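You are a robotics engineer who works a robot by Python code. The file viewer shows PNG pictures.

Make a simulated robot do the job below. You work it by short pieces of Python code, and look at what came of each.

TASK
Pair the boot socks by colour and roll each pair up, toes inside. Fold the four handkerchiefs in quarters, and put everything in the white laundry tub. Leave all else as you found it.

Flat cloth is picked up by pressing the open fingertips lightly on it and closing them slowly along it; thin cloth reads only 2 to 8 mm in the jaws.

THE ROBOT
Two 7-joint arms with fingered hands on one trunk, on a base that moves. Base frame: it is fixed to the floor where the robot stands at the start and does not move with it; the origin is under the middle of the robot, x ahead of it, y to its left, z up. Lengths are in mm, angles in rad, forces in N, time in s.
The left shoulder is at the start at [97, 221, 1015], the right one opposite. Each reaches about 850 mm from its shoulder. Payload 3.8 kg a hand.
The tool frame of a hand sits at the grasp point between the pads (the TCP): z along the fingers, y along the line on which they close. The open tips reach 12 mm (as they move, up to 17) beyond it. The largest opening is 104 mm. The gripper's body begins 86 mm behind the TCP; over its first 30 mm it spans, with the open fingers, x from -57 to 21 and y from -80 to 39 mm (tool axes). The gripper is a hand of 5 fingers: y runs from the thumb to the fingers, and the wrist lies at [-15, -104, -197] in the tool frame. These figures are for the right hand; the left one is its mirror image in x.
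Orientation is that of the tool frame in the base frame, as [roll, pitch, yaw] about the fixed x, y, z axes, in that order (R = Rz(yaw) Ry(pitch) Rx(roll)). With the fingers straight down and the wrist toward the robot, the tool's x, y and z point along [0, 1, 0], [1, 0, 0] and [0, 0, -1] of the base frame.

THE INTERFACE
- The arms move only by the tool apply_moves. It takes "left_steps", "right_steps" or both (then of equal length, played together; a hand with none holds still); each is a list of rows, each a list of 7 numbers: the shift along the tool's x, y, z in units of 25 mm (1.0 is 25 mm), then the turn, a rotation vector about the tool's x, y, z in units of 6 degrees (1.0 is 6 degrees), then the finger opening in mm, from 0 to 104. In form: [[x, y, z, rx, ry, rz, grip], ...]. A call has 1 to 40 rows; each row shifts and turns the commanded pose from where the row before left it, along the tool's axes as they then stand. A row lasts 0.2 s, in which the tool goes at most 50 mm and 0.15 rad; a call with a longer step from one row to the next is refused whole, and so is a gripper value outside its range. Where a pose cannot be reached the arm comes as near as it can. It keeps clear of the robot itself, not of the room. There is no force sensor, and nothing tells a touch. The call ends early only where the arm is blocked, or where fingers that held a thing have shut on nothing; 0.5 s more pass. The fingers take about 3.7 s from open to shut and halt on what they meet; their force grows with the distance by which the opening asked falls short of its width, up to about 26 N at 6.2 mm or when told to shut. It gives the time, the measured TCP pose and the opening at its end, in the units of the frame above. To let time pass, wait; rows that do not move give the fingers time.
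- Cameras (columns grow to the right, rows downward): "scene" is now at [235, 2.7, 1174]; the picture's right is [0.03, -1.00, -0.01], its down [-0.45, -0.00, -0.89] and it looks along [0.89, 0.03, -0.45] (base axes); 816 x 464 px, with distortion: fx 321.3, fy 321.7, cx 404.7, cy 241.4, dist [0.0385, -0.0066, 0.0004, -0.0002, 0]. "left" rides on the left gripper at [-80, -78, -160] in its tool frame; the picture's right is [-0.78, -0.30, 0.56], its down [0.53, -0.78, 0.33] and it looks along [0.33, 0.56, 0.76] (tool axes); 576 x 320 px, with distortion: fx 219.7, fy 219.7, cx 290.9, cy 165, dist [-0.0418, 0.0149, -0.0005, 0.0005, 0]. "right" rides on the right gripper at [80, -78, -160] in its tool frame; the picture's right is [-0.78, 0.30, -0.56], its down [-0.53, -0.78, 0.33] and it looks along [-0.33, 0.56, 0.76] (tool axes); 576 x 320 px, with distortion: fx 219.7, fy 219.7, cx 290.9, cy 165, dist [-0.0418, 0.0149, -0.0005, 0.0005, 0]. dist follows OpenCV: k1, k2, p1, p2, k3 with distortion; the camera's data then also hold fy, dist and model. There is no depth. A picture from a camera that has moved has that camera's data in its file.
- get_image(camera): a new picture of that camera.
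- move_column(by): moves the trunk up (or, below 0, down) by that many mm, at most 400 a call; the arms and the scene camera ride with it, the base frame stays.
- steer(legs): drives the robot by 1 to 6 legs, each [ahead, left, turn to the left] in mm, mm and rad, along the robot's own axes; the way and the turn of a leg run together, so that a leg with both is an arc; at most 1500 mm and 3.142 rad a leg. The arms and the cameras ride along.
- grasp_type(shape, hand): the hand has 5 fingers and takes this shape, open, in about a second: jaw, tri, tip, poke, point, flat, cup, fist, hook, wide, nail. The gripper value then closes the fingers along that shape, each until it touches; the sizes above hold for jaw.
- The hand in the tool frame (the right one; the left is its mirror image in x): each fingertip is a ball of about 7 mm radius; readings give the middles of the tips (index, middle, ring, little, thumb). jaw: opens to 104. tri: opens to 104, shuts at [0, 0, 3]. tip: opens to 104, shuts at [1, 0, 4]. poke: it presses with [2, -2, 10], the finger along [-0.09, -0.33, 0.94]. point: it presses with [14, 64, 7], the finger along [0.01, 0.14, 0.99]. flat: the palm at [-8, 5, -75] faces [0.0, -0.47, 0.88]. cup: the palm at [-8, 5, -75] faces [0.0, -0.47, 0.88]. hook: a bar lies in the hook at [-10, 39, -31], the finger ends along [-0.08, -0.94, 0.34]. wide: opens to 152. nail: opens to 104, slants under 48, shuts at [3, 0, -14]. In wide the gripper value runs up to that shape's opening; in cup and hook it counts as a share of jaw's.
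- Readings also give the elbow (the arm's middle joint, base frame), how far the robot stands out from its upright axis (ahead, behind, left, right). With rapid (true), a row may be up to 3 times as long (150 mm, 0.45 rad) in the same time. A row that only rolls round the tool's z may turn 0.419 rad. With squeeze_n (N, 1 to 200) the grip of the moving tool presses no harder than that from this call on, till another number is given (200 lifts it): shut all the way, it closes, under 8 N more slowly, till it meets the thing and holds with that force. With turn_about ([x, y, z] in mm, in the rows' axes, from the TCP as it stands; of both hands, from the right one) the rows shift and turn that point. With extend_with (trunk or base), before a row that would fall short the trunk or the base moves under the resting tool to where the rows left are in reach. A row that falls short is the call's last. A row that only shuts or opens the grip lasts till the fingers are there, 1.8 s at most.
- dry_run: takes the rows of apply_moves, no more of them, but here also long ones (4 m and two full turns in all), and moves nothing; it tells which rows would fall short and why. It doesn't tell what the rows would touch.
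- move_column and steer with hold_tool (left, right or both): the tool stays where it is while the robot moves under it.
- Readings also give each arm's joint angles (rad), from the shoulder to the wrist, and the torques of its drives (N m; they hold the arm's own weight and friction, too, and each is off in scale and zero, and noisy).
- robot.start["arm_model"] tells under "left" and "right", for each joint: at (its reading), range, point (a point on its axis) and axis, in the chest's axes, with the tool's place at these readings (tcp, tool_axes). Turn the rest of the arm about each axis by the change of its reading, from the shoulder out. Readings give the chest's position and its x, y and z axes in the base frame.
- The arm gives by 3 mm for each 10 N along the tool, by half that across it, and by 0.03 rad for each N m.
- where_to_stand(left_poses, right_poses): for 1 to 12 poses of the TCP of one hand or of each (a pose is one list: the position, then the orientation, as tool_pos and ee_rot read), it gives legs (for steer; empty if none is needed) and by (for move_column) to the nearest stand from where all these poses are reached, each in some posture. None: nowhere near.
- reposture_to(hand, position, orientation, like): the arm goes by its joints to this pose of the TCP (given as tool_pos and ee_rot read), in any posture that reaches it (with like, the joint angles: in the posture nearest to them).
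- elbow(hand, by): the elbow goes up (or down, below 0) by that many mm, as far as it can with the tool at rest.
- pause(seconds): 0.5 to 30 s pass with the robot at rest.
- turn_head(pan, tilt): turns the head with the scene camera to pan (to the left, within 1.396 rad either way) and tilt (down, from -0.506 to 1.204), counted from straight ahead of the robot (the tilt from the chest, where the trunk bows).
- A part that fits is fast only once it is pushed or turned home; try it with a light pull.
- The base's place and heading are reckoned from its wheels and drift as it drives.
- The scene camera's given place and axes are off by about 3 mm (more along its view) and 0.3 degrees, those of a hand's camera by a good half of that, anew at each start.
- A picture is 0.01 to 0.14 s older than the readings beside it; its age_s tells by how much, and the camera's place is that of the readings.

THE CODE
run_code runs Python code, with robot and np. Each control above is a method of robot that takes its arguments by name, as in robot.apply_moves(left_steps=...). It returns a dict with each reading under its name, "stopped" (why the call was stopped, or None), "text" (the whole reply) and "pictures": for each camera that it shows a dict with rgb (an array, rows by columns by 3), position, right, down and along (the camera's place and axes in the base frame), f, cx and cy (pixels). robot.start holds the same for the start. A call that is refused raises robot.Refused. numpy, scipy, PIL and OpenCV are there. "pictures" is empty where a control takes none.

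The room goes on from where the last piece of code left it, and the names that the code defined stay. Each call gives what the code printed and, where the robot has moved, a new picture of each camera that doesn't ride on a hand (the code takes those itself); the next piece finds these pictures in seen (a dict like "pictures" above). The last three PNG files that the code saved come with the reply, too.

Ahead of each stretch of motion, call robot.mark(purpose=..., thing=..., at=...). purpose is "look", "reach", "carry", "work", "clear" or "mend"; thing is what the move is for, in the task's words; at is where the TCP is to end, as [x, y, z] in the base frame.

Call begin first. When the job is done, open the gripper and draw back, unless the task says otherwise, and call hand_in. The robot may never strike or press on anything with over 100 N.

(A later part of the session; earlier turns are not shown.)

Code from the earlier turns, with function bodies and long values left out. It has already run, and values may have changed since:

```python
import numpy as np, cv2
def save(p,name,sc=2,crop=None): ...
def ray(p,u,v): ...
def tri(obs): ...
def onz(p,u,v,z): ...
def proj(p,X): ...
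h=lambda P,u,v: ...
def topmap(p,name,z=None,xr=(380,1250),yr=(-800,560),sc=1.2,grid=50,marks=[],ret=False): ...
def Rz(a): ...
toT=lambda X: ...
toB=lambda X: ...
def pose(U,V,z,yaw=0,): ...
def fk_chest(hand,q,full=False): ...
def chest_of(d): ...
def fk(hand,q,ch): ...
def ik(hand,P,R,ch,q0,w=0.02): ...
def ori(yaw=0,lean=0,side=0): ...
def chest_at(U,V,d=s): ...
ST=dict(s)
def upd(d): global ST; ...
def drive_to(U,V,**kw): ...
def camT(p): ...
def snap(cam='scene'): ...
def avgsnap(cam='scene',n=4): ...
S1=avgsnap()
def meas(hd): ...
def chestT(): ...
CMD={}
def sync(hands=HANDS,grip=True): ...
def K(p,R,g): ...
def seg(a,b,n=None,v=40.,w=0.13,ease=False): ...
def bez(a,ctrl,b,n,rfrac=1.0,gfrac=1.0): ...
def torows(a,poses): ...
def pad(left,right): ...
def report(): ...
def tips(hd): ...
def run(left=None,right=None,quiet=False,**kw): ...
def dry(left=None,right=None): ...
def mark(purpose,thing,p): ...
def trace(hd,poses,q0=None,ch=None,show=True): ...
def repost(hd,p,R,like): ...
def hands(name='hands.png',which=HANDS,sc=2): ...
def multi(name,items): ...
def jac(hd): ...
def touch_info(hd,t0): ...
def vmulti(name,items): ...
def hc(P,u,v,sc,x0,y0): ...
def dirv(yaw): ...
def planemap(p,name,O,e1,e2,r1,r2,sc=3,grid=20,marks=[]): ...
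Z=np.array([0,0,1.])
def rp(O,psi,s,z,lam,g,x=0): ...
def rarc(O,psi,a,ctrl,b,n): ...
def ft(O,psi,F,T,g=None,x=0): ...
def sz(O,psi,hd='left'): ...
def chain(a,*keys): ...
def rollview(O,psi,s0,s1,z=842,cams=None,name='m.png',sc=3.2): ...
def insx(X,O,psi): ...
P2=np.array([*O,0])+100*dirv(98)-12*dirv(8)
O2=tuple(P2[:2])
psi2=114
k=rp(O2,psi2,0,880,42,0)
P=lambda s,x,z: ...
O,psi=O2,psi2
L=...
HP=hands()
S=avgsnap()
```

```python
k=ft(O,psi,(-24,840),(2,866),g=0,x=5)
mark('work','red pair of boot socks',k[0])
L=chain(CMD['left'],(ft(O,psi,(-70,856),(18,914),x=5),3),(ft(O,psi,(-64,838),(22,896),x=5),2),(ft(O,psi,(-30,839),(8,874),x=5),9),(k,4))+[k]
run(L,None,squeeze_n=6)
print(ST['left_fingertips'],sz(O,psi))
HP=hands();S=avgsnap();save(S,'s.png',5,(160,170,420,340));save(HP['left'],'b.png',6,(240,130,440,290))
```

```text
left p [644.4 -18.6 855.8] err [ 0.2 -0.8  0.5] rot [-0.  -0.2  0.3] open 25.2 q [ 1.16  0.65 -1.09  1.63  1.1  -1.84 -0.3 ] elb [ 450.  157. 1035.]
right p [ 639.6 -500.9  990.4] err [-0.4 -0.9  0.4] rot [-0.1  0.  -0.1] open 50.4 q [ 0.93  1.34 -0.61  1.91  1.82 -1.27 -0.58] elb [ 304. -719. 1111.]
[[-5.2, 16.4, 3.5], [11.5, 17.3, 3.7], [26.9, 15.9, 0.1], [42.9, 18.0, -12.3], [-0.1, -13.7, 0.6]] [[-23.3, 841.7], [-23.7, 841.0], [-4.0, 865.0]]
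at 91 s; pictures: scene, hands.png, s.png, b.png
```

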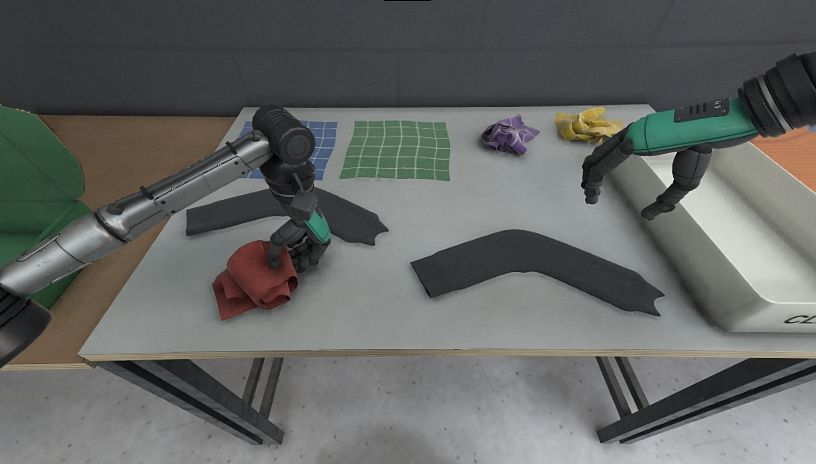

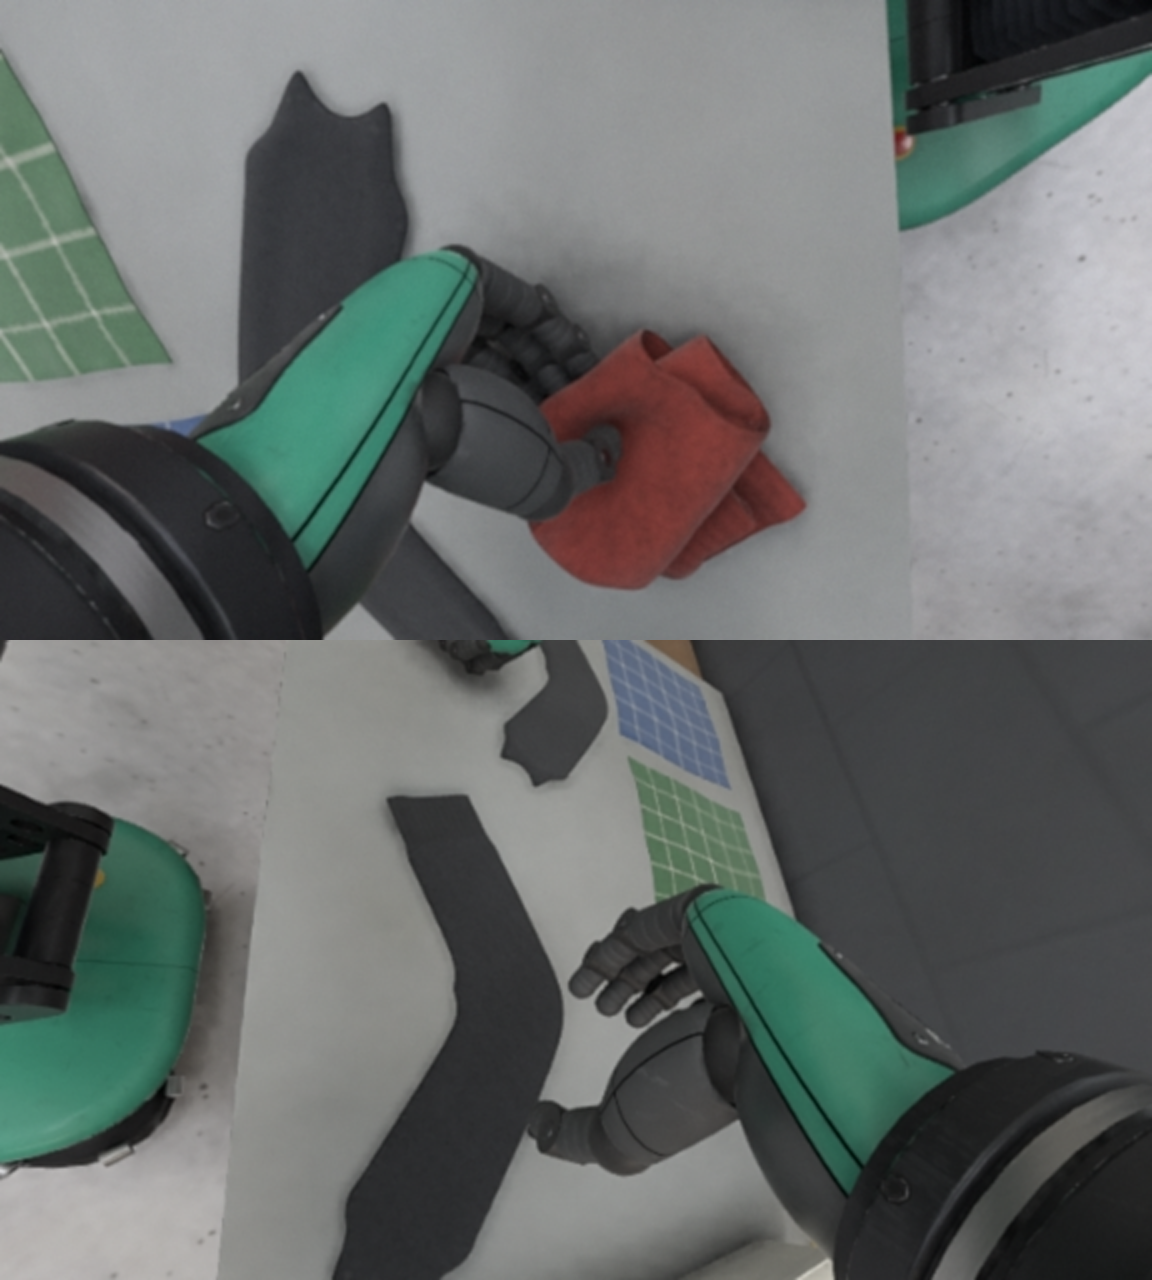

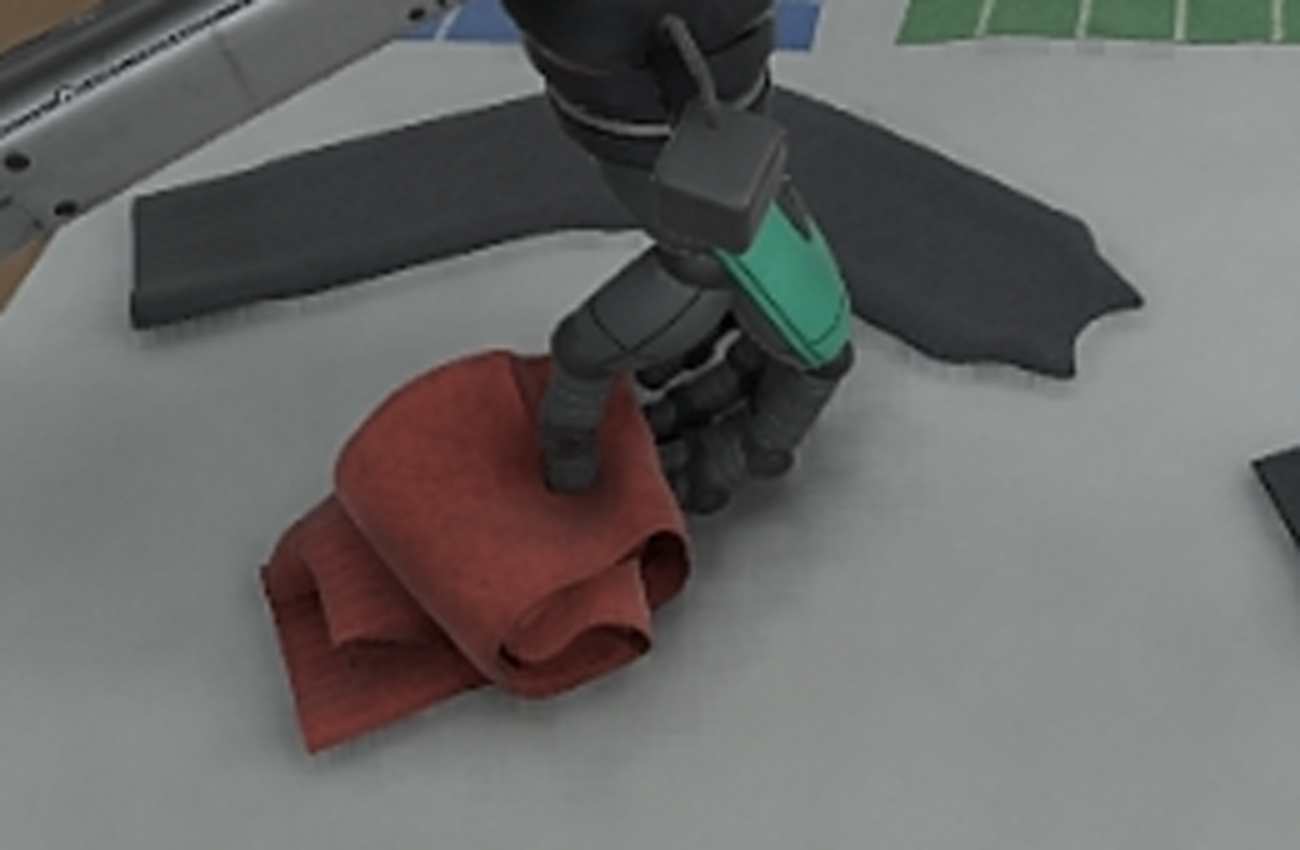

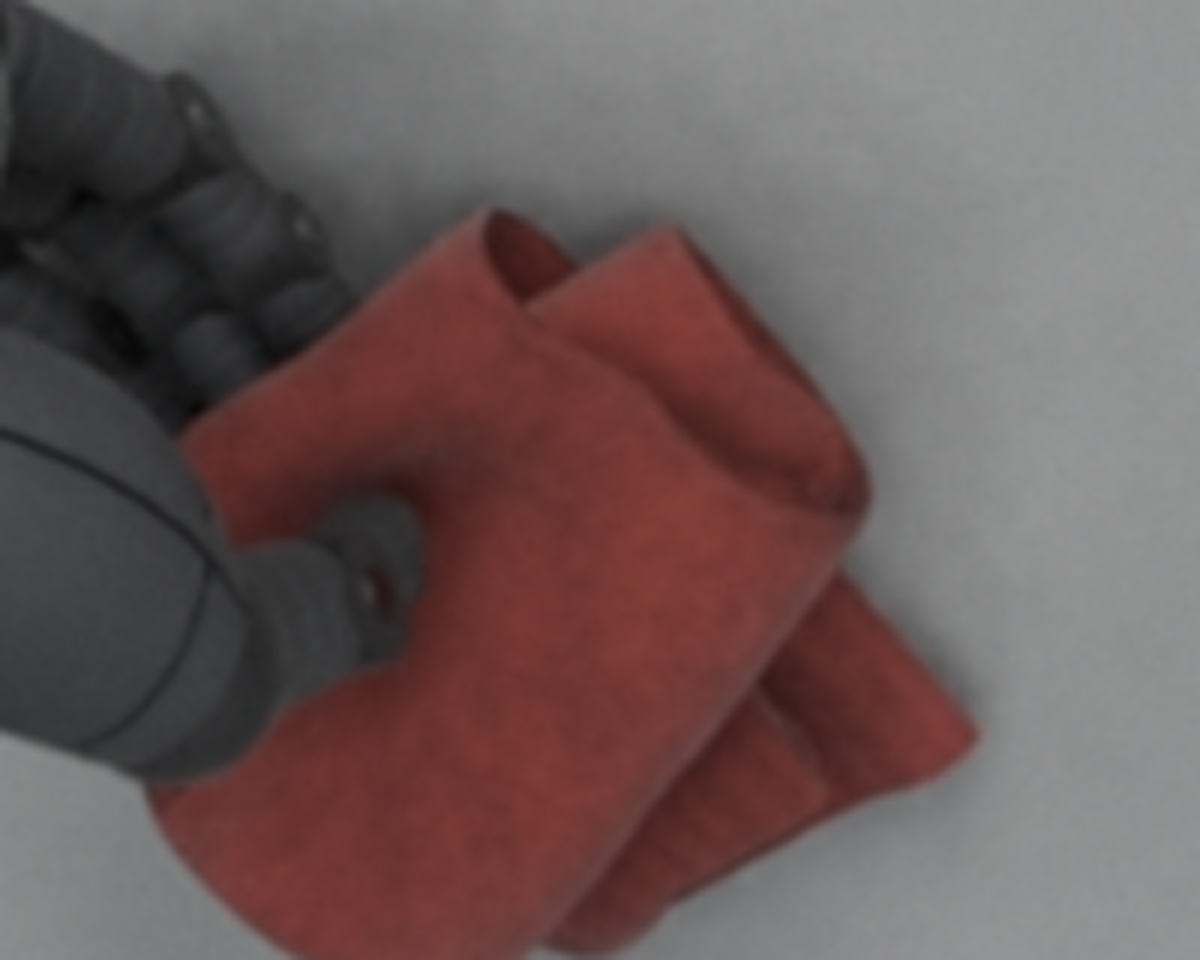

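```python
O=(640,-135);psi=108
k1=rp(O,psi,0,862,-40,0)
P=lambda s,x,z:np.array([*O,0])+s*dirv(psi)+x*dirv(psi-90)+z*Z
O2=tuple(P(108,-8,0)[:2]);psi2=110
k=rp(O2,psi2,0,888,42,0)
mark('work','red pair of boot socks',k[0])
L=seg(CMD['left'],k1,6)+bez(k1,[P(8,0,915),P(78,-6,930)],k,12)
run(L,None)
print(O2,sz(O2,psi2))
HP=hands();S=avgsnap();save(S,'s.png',5,(160,170,420,340));save(HP['left'],'b.png',6,(240,130,440,290))
```

```text
left p [599.4 -35.  888.2] err [ 0.3 -0.3  0.2] rot [0.  0.1 0.1] open 7.6 q [-0.1   0.98 -0.    1.94  2.28 -0.92 -1.44] elb [223. 246. 988.]
right p [ 639.7 -500.8  990.9] err [-0.3 -0.8  0.9] rot [-0.1 -0.1 -0.1] open 50.4 q [ 0.93  1.34 -0.61  1.91  1.82 -1.27 -0.58] elb [ 304. -719. 1112.]
(np.float64(599.0177124771444), np.float64(-34.758032195122986)) [[-11.3, 891.9], [-11.2, 891.9], [5.1, 880.7]]
at 95 s; pictures: scene, hands.png, s.png, b.png
```

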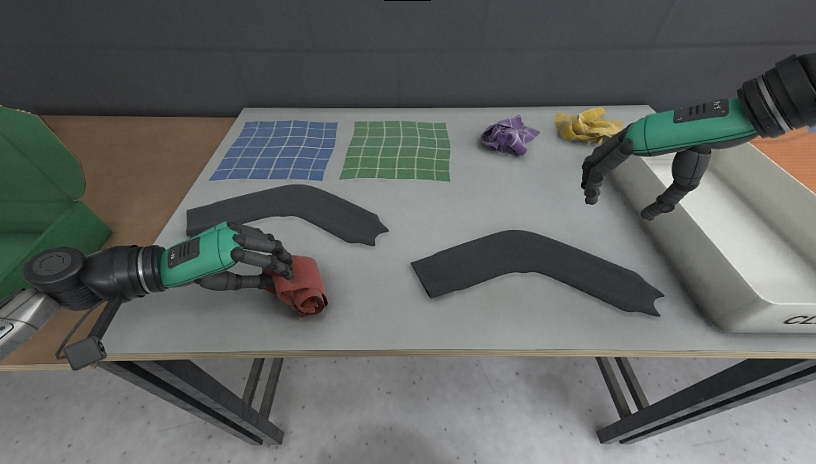

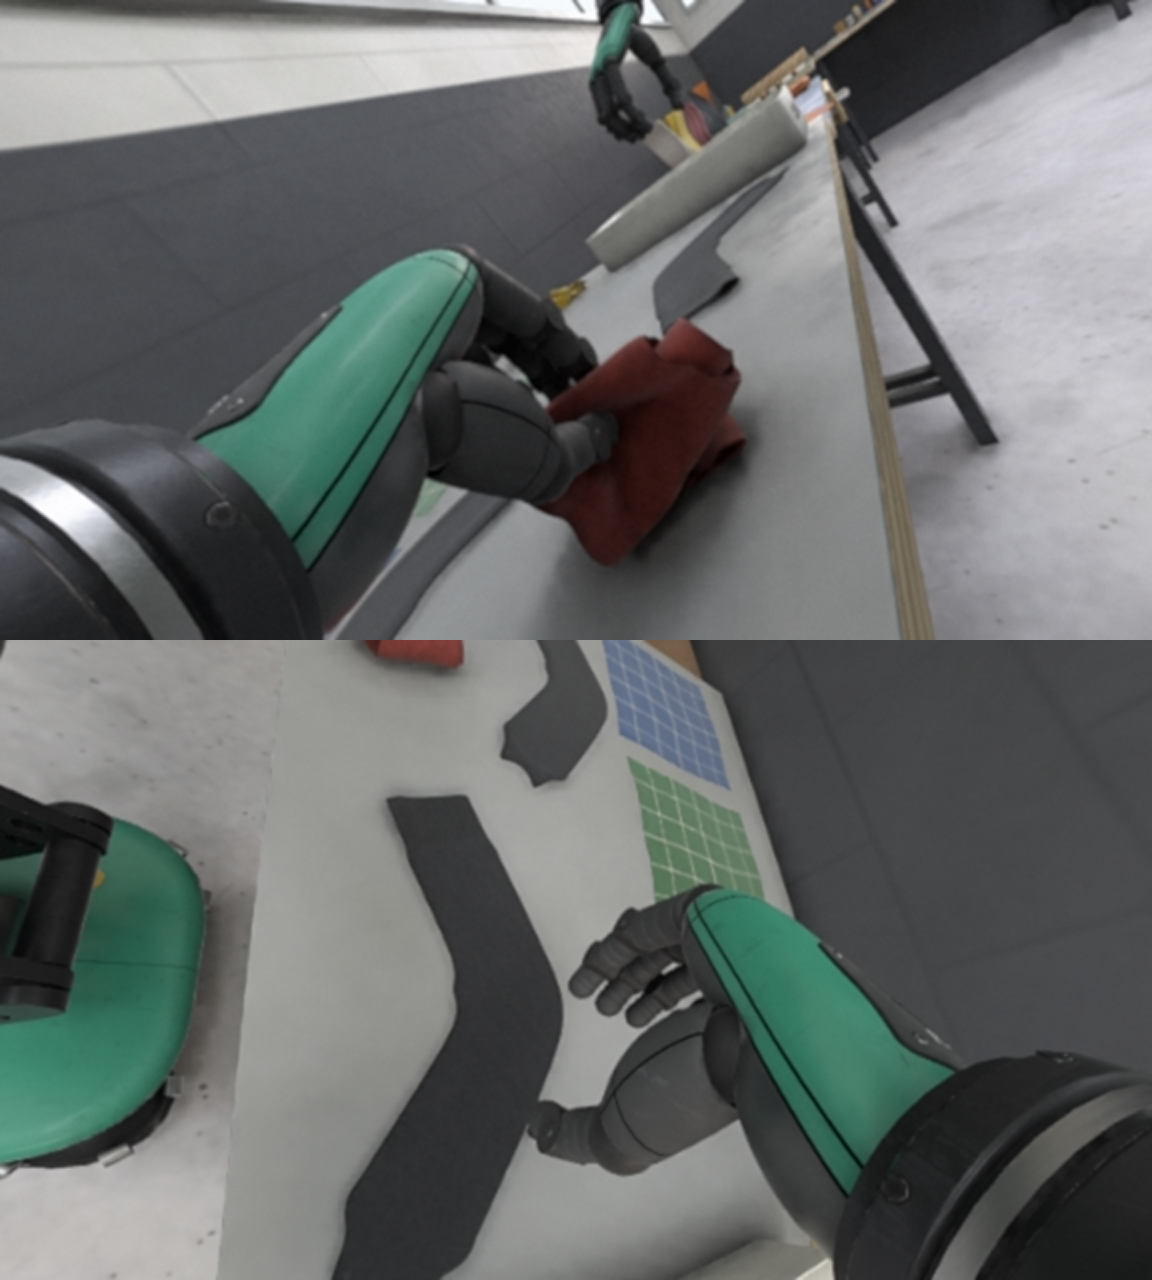

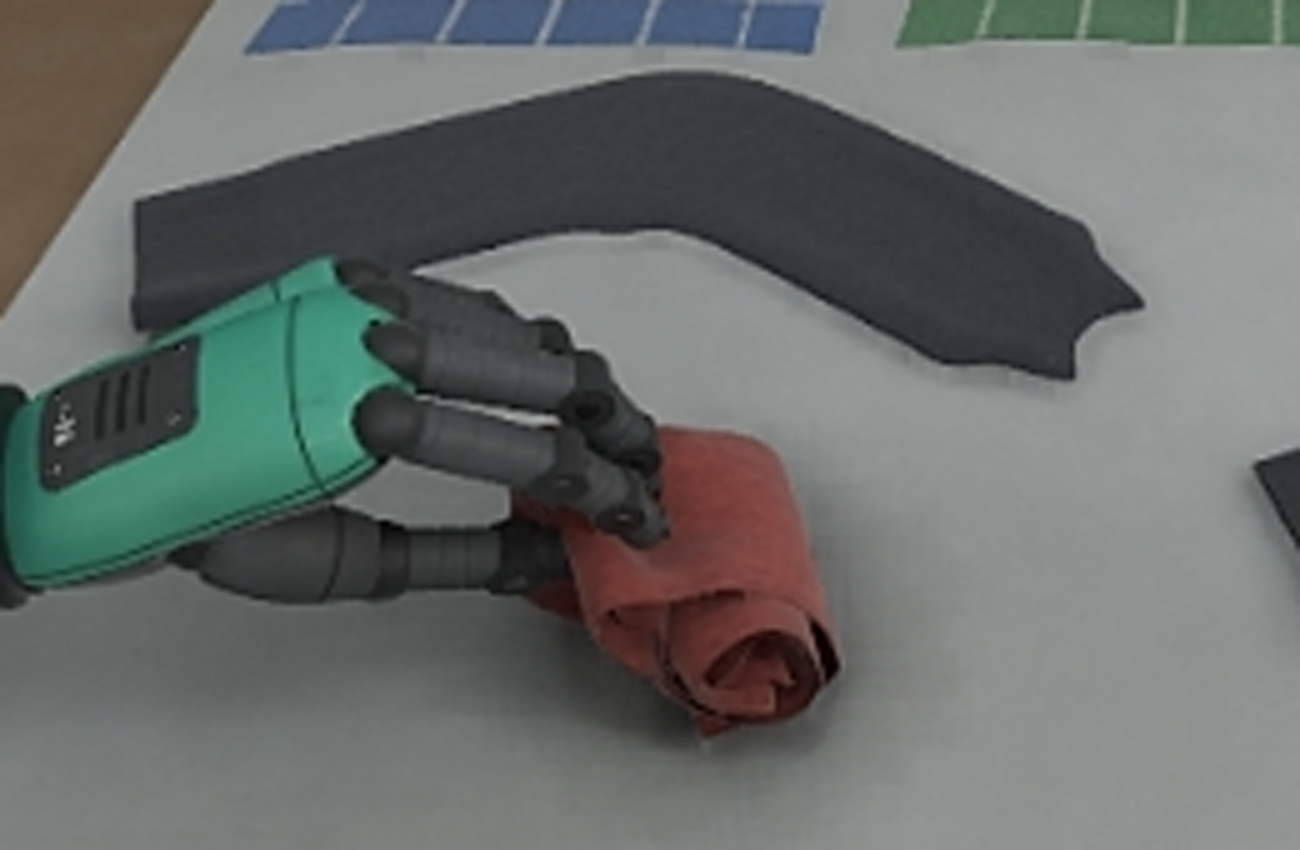

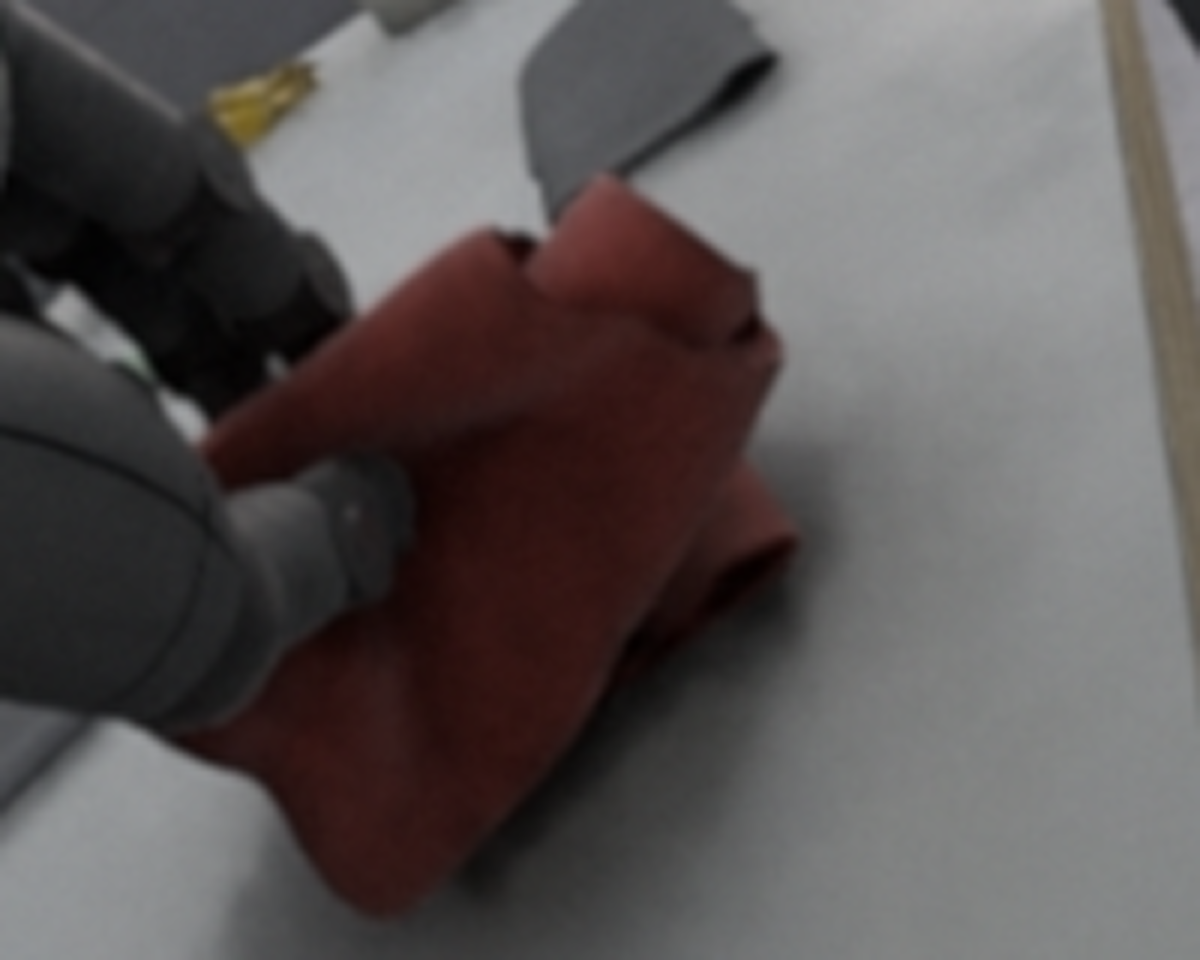

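```python
O,psi=O2,psi2
mark('clear','red pair of boot socks',[720,150,940])
L=chain(CMD['left'],(ft(O,psi,(-7,886),(9,873),g=0),2),(ft(O,psi,(-6,886),(46,868)),6),(ft(O,psi,(-6,925),(54,918)),3))
L+=seg(L[-1],K([740,150,945],ori(-64),46),6)
run(L,None)
HP=hands();S=avgsnap();save(S,'s.png',5,(160,190,420,360));rollview(O,psi,-120,100,z=858,sc=3.5)
```

```text
left p [740.1 150.3 944.5] err [ 0.1  0.3 -0.5] rot [0.1 0.  0. ] open 44.3 q [ 1.02  0.94 -0.49  1.24  1.59 -1.56 -1.02] elb [ 391.  229. 1058.]
right p [ 639.4 -500.8  990.6] err [-0.6 -0.8  0.6] rot [-0.1 -0.1 -0.1] open 50.4 q [ 0.93  1.33 -0.61  1.91  1.82 -1.27 -0.58] elb [ 304. -719. 1112.]
at 99 s; pictures: scene, hands.png, s.png, m.png
```

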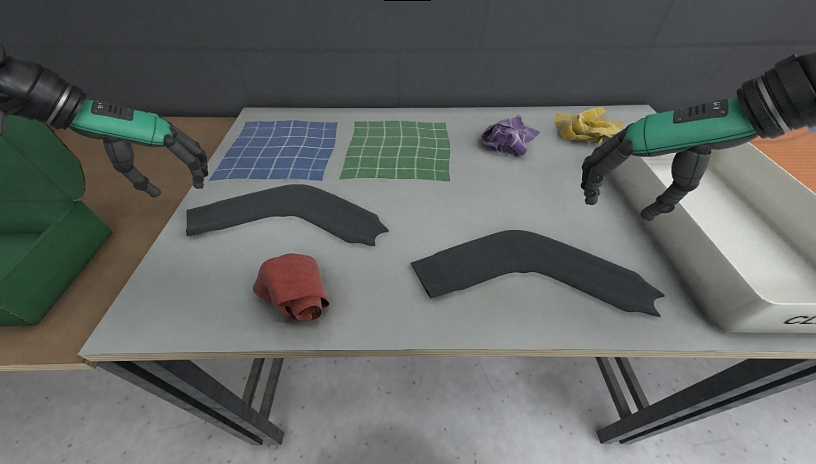

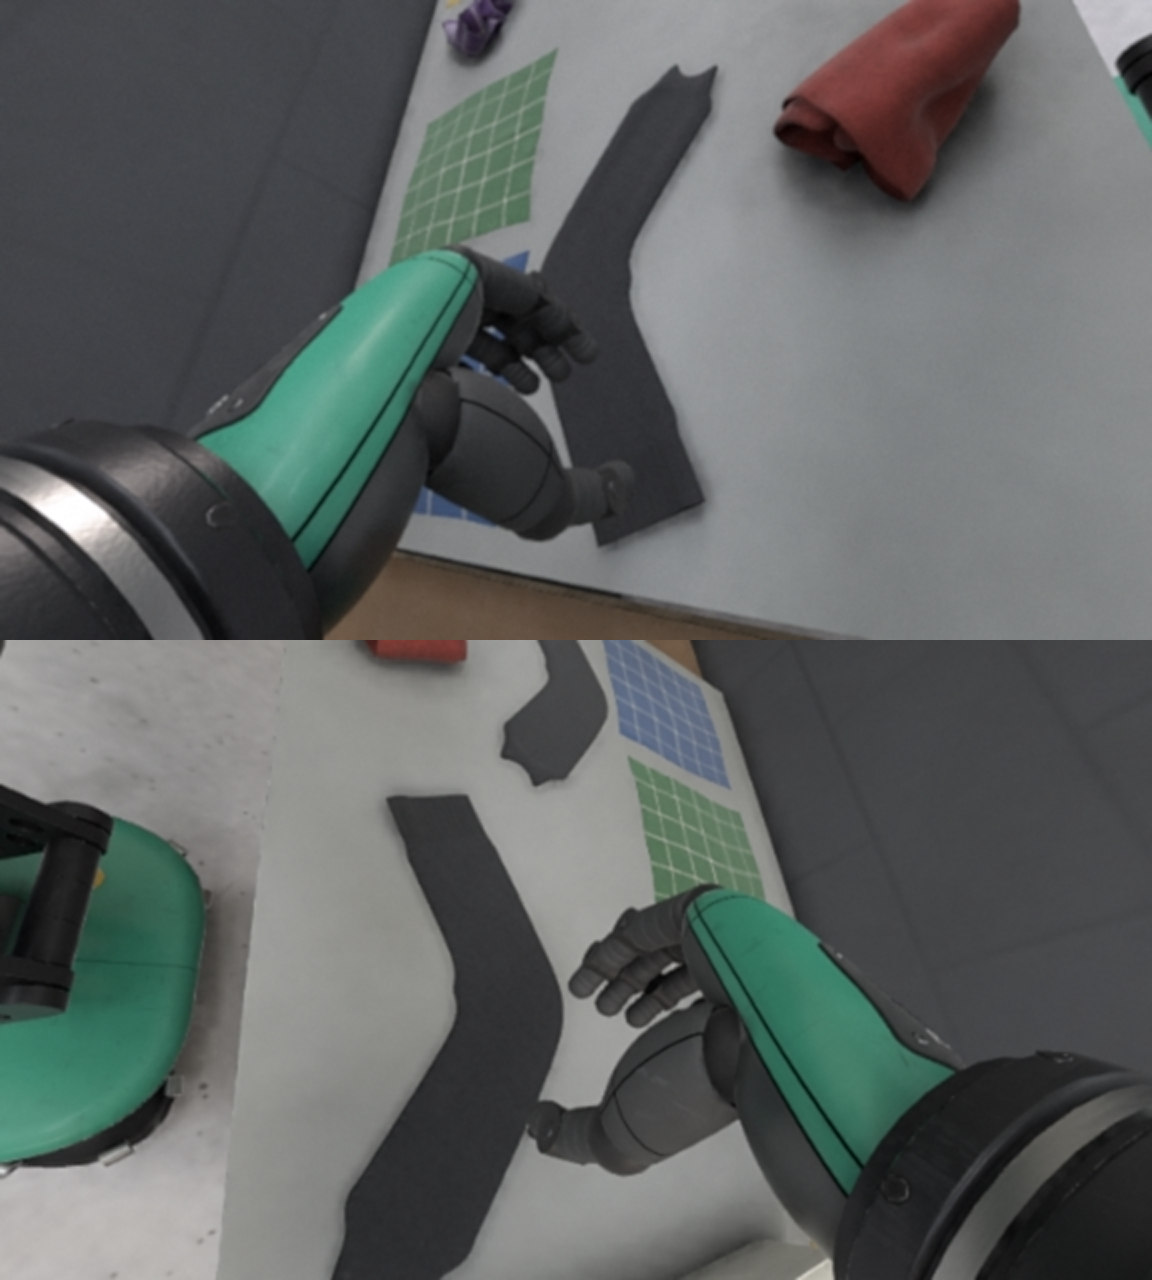

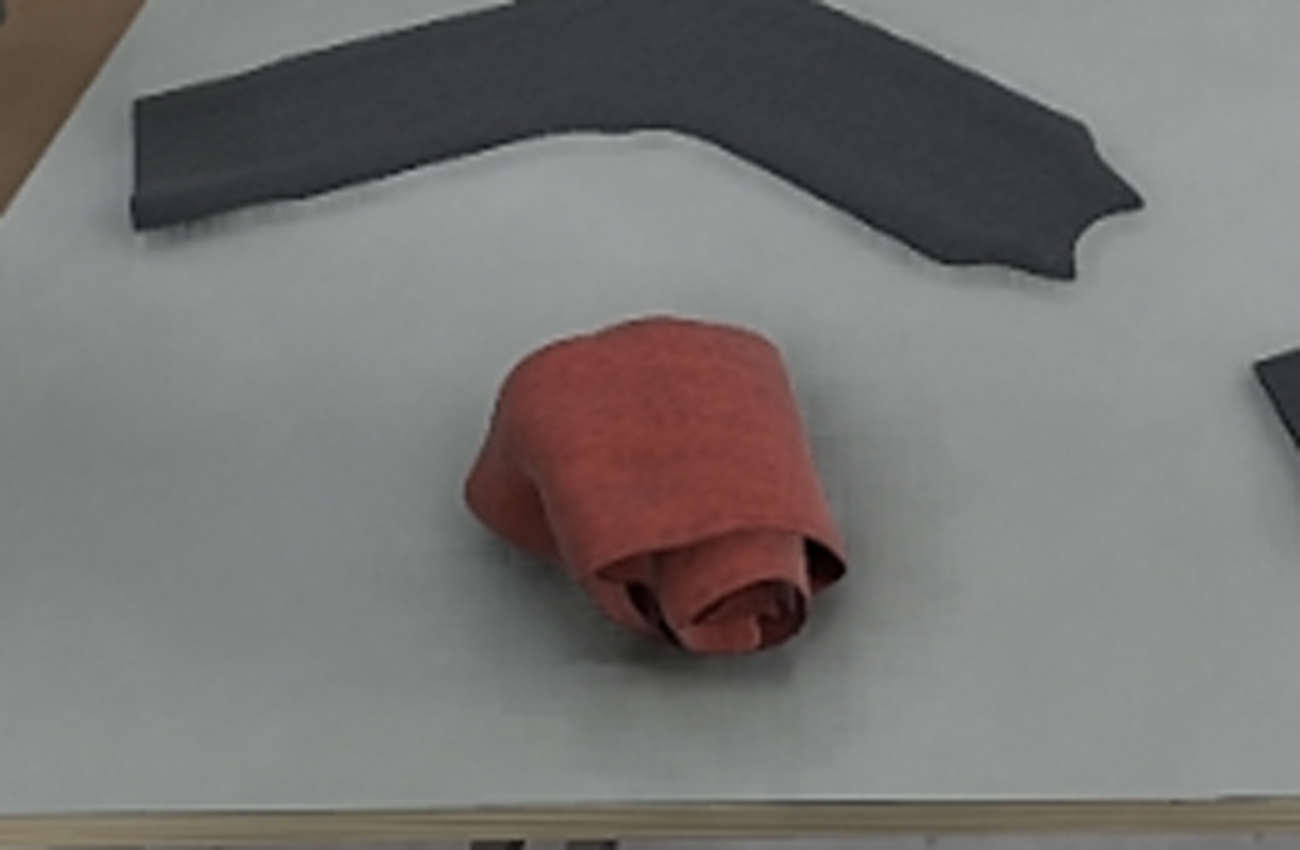

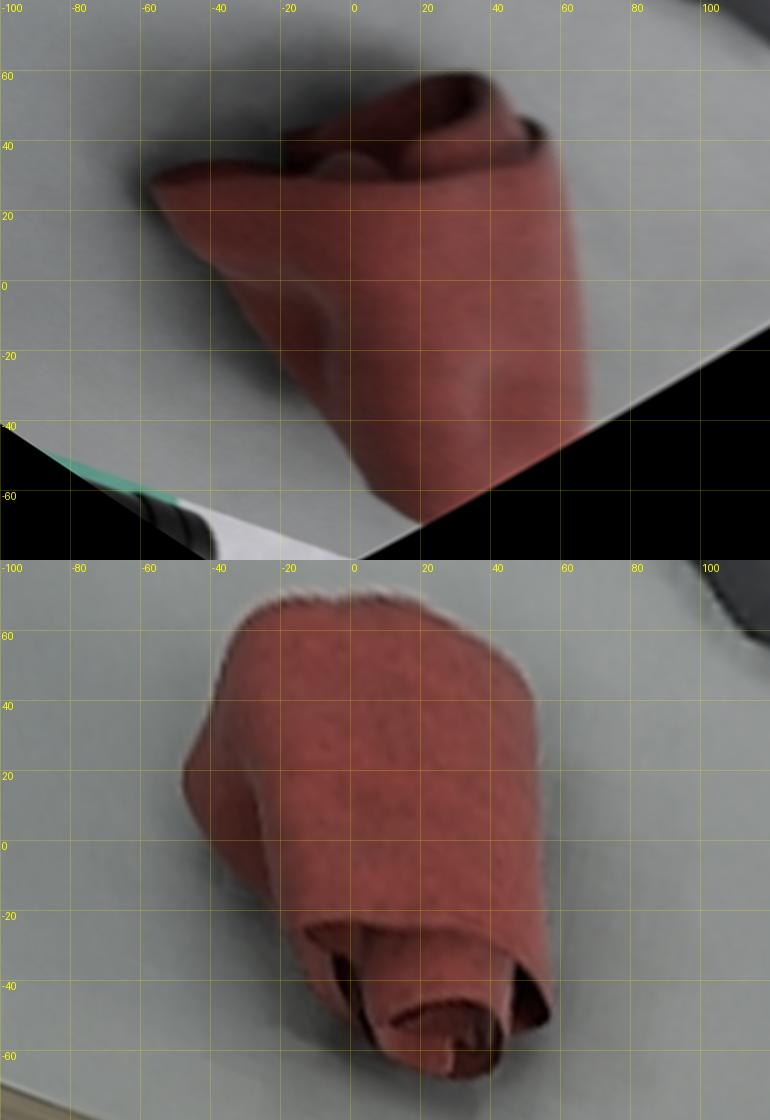

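```python
Pc=np.array([*O,0])-9*dirv(110)-12*dirv(20)
k1=K(Pc+[0,0,915],ori(112),104);k2=K(Pc+[0,0,846],ori(112),104)
mark('reach','red pair of boot socks',k2[0])
R_=bez(CMD['right'],[Pc+[0,-20,990]],k1,14,gfrac=.9)
dry(None,R_+seg(k1,k2,4))
run(None,R_+seg(k1,k2,4))
HP=hands();S=avgsnap();save(S,'s.png',5,(160,190,420,360))
```

```text
every row is in reach
right fingertips at the last pose, as now bent (base frame): [[565.0, 98.0, 843.0], [579.0, 108.0, 843.0], [592.0, 117.0, 846.0], [605.0, 127.0, 859.0], [606.0, 47.0, 844.0]]
left p [740.5 150.3 944.4] err [ 0.5  0.3 -0.6] rot [ 0.1 -0.1  0. ] open 44.3 q [ 1.02  0.94 -0.49  1.25  1.59 -1.56 -1.02] elb [ 391.  229. 1058.]
right p [591.2 -47.3 846.1] err [0.4 0.  0.1] rot [-0.1  0.1  0.1] open 97.9 q [ 1.16  0.04 -1.21  1.32  1.44 -1.29 -0.86] elb [ 484. -424. 1011.]
at 104 s; pictures: scene, hands.png, s.png
```

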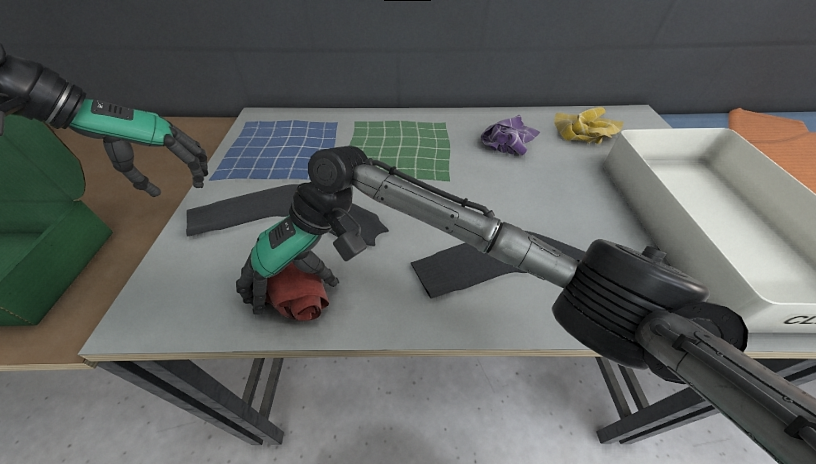

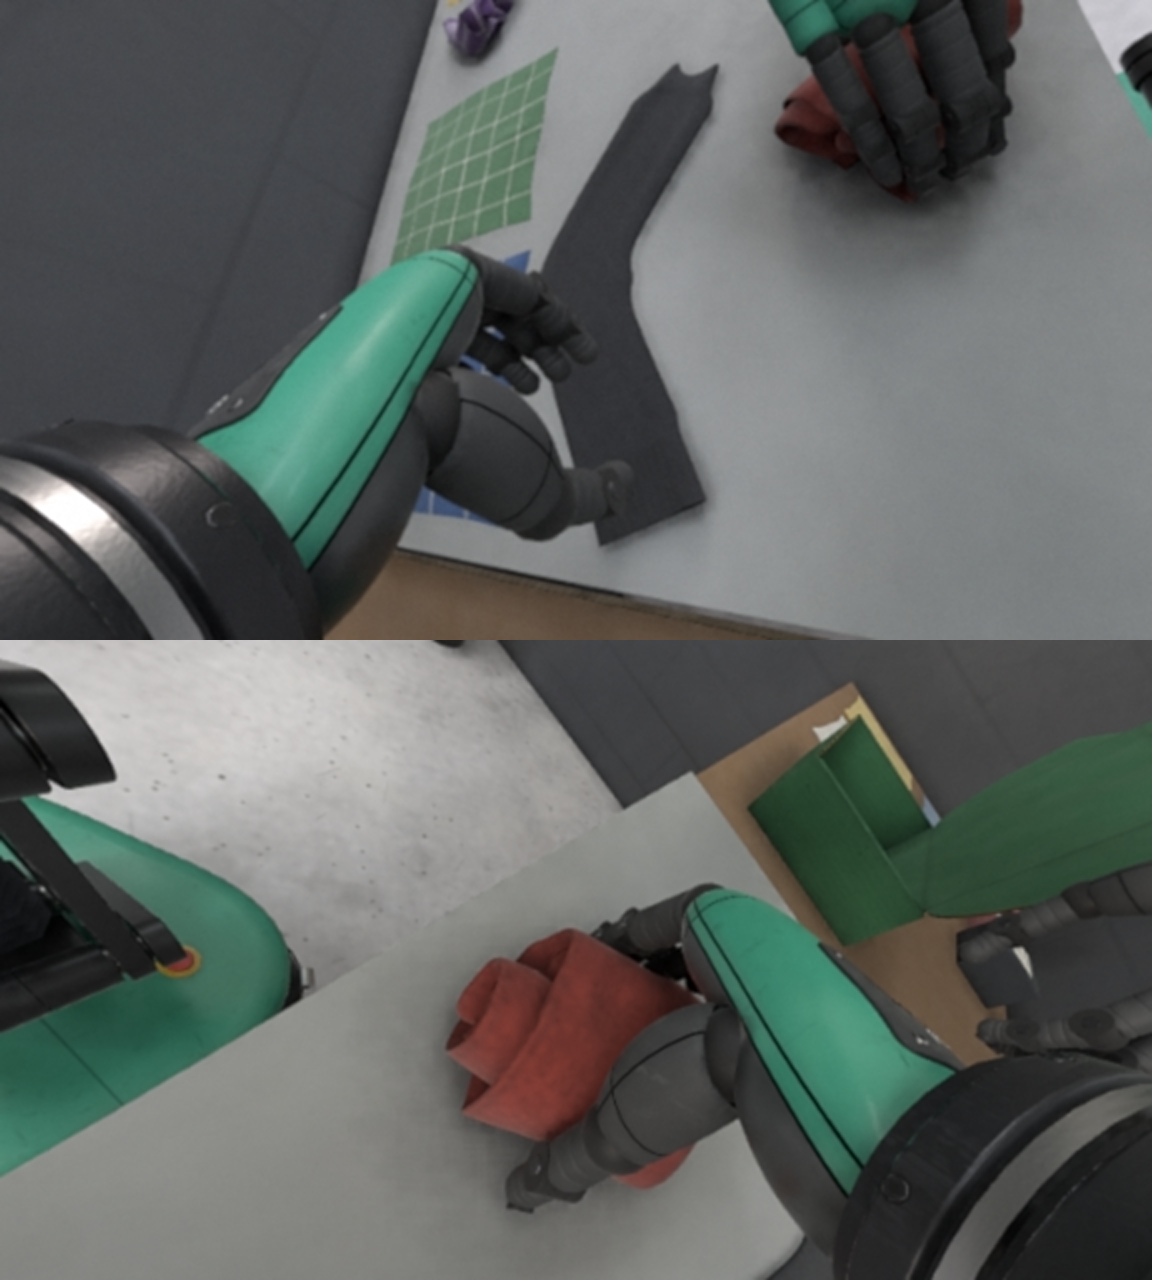

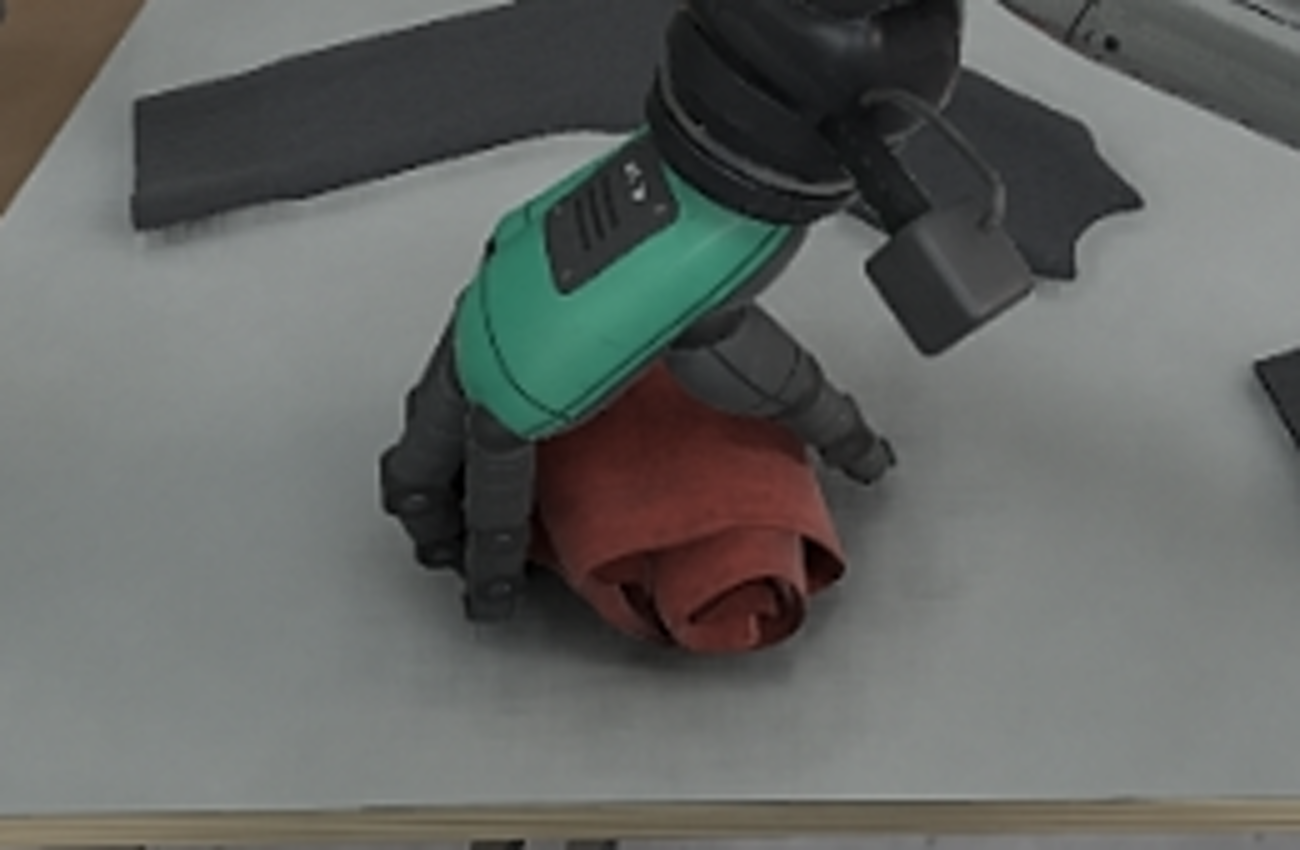

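```python
k3=K(Pc+[0,0,844],ori(112),36)
mark('carry','red pair of boot socks',Pc+[0,-15,900])
R_=seg(CMD['right'],k3,10)+[k3]*2+seg(k3,K(Pc+[0,-15,900],ori(108),36),4)
run(None,R_,squeeze_n=8)
HP=hands();S=avgsnap();save(S,'s.png',5,(160,170,420,340))
```

```text
left p [740.4 150.3 944.6] err [ 0.4  0.3 -0.4] rot [ 0.1 -0.1  0. ] open 44.3 q [ 1.02  0.94 -0.49  1.25  1.59 -1.56 -1.02] elb [ 391.  229. 1058.]
right p [590.2 -62.3 900.3] err [-0.6 -0.   0.3] rot [-0.1 -0.1 -0. ] open 30.2 q [ 1.21  0.1  -1.15  1.47  1.43 -1.34 -0.7 ] elb [ 491. -444. 1025.]
at 109 s; pictures: scene, hands.png, s.png
```

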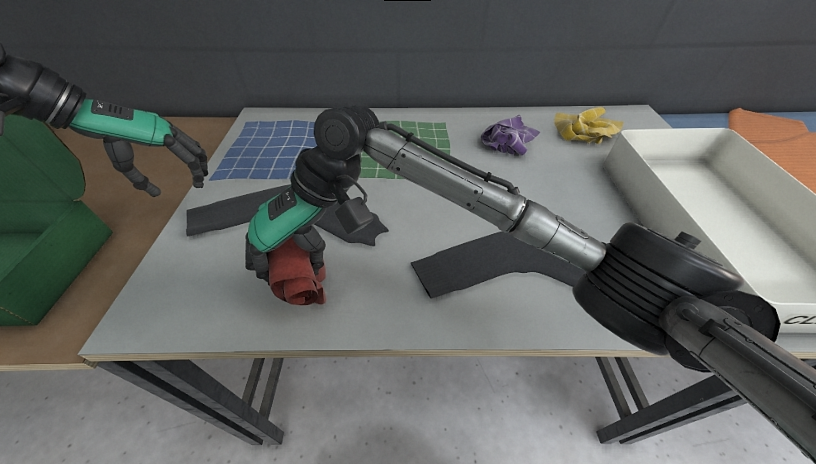

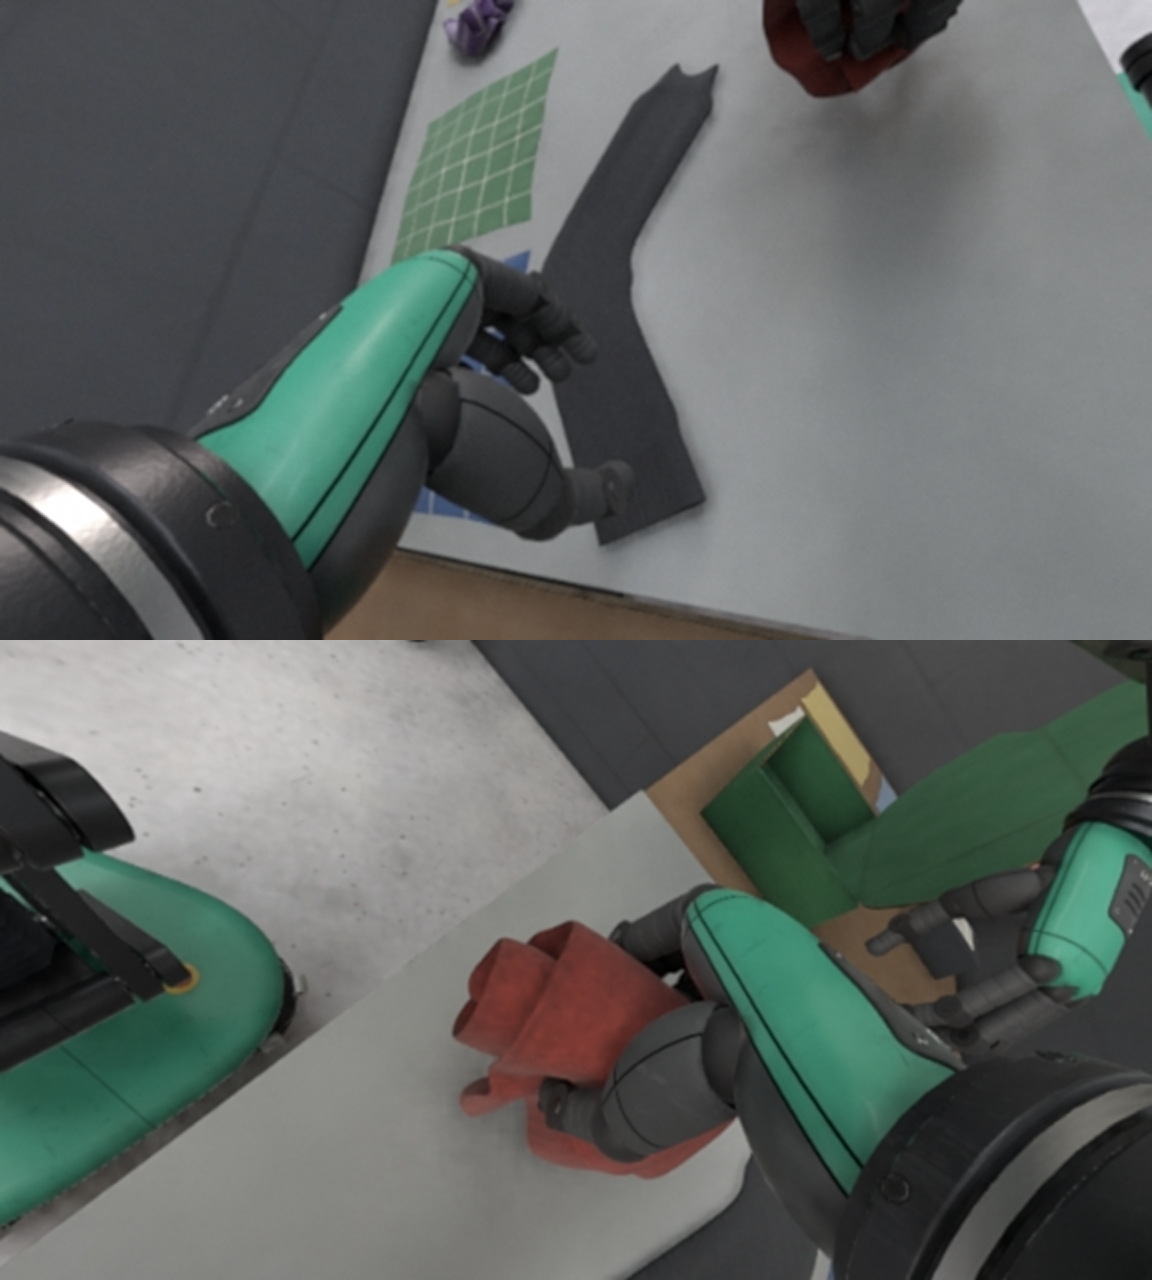

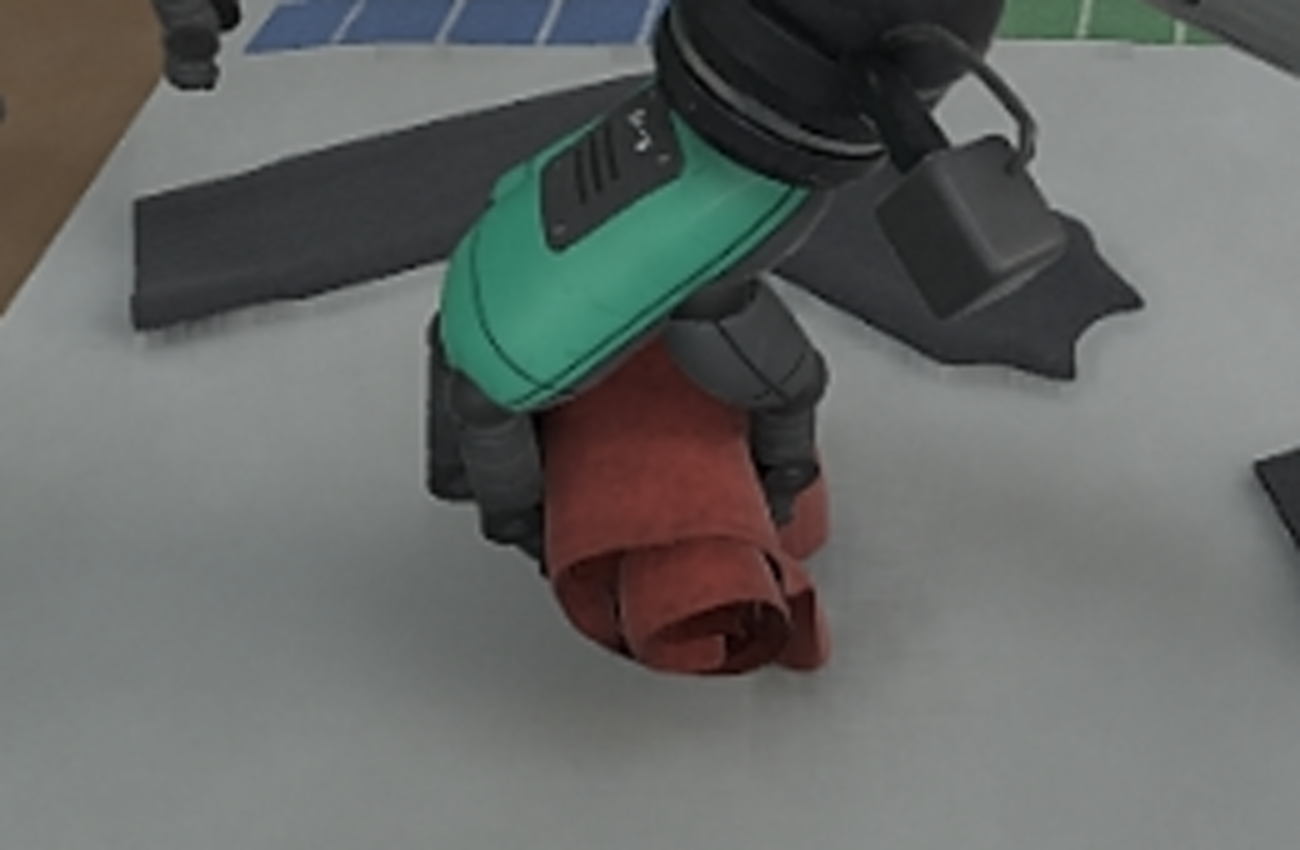

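```python
k=K([665,-795,965],ori(5),36)
mark('carry','red pair of boot socks',k[0])
R_=bez(CMD['right'],[[610,-200,1000],[660,-680,1020]],k,22)
dry(None,R_);run(None,R_)
HP=hands(which=('right',));S=avgsnap();save(S,'s.png',4,(560,100,816,350))
kw=dict(xr=(500,1020),yr=(-980,-620),sc=1.8)
multi('m.png',[(HP['right'],dict(z=907,**kw)),(S1,dict(z=907,**kw))])
```

```text
every row is in reach
right fingertips at the last pose, as now bent (base frame): [[833.0, -630.0, 961.0], [839.0, -646.0, 962.0], [838.0, -663.0, 964.0], [845.0, -677.0, 977.0], [793.0, -648.0, 962.0]]
left p [740.2 150.5 944.5] err [ 0.2  0.5 -0.5] rot [ 0.1 -0.1  0. ] open 44.3 q [ 1.02  0.94 -0.49  1.25  1.59 -1.56 -1.02] elb [ 391.  229. 1057.]
right p [ 663.7 -795.8  965.4] err [-1.3 -0.8  0.4] rot [-0.1  0.2  0.1] open 30.2 q [ 0.76  1.64 -0.65  1.44  1.83 -0.94 -0.34] elb [ 244. -732. 1168.]
at 115 s; pictures: scene, hands.png, s.png, m.png
```

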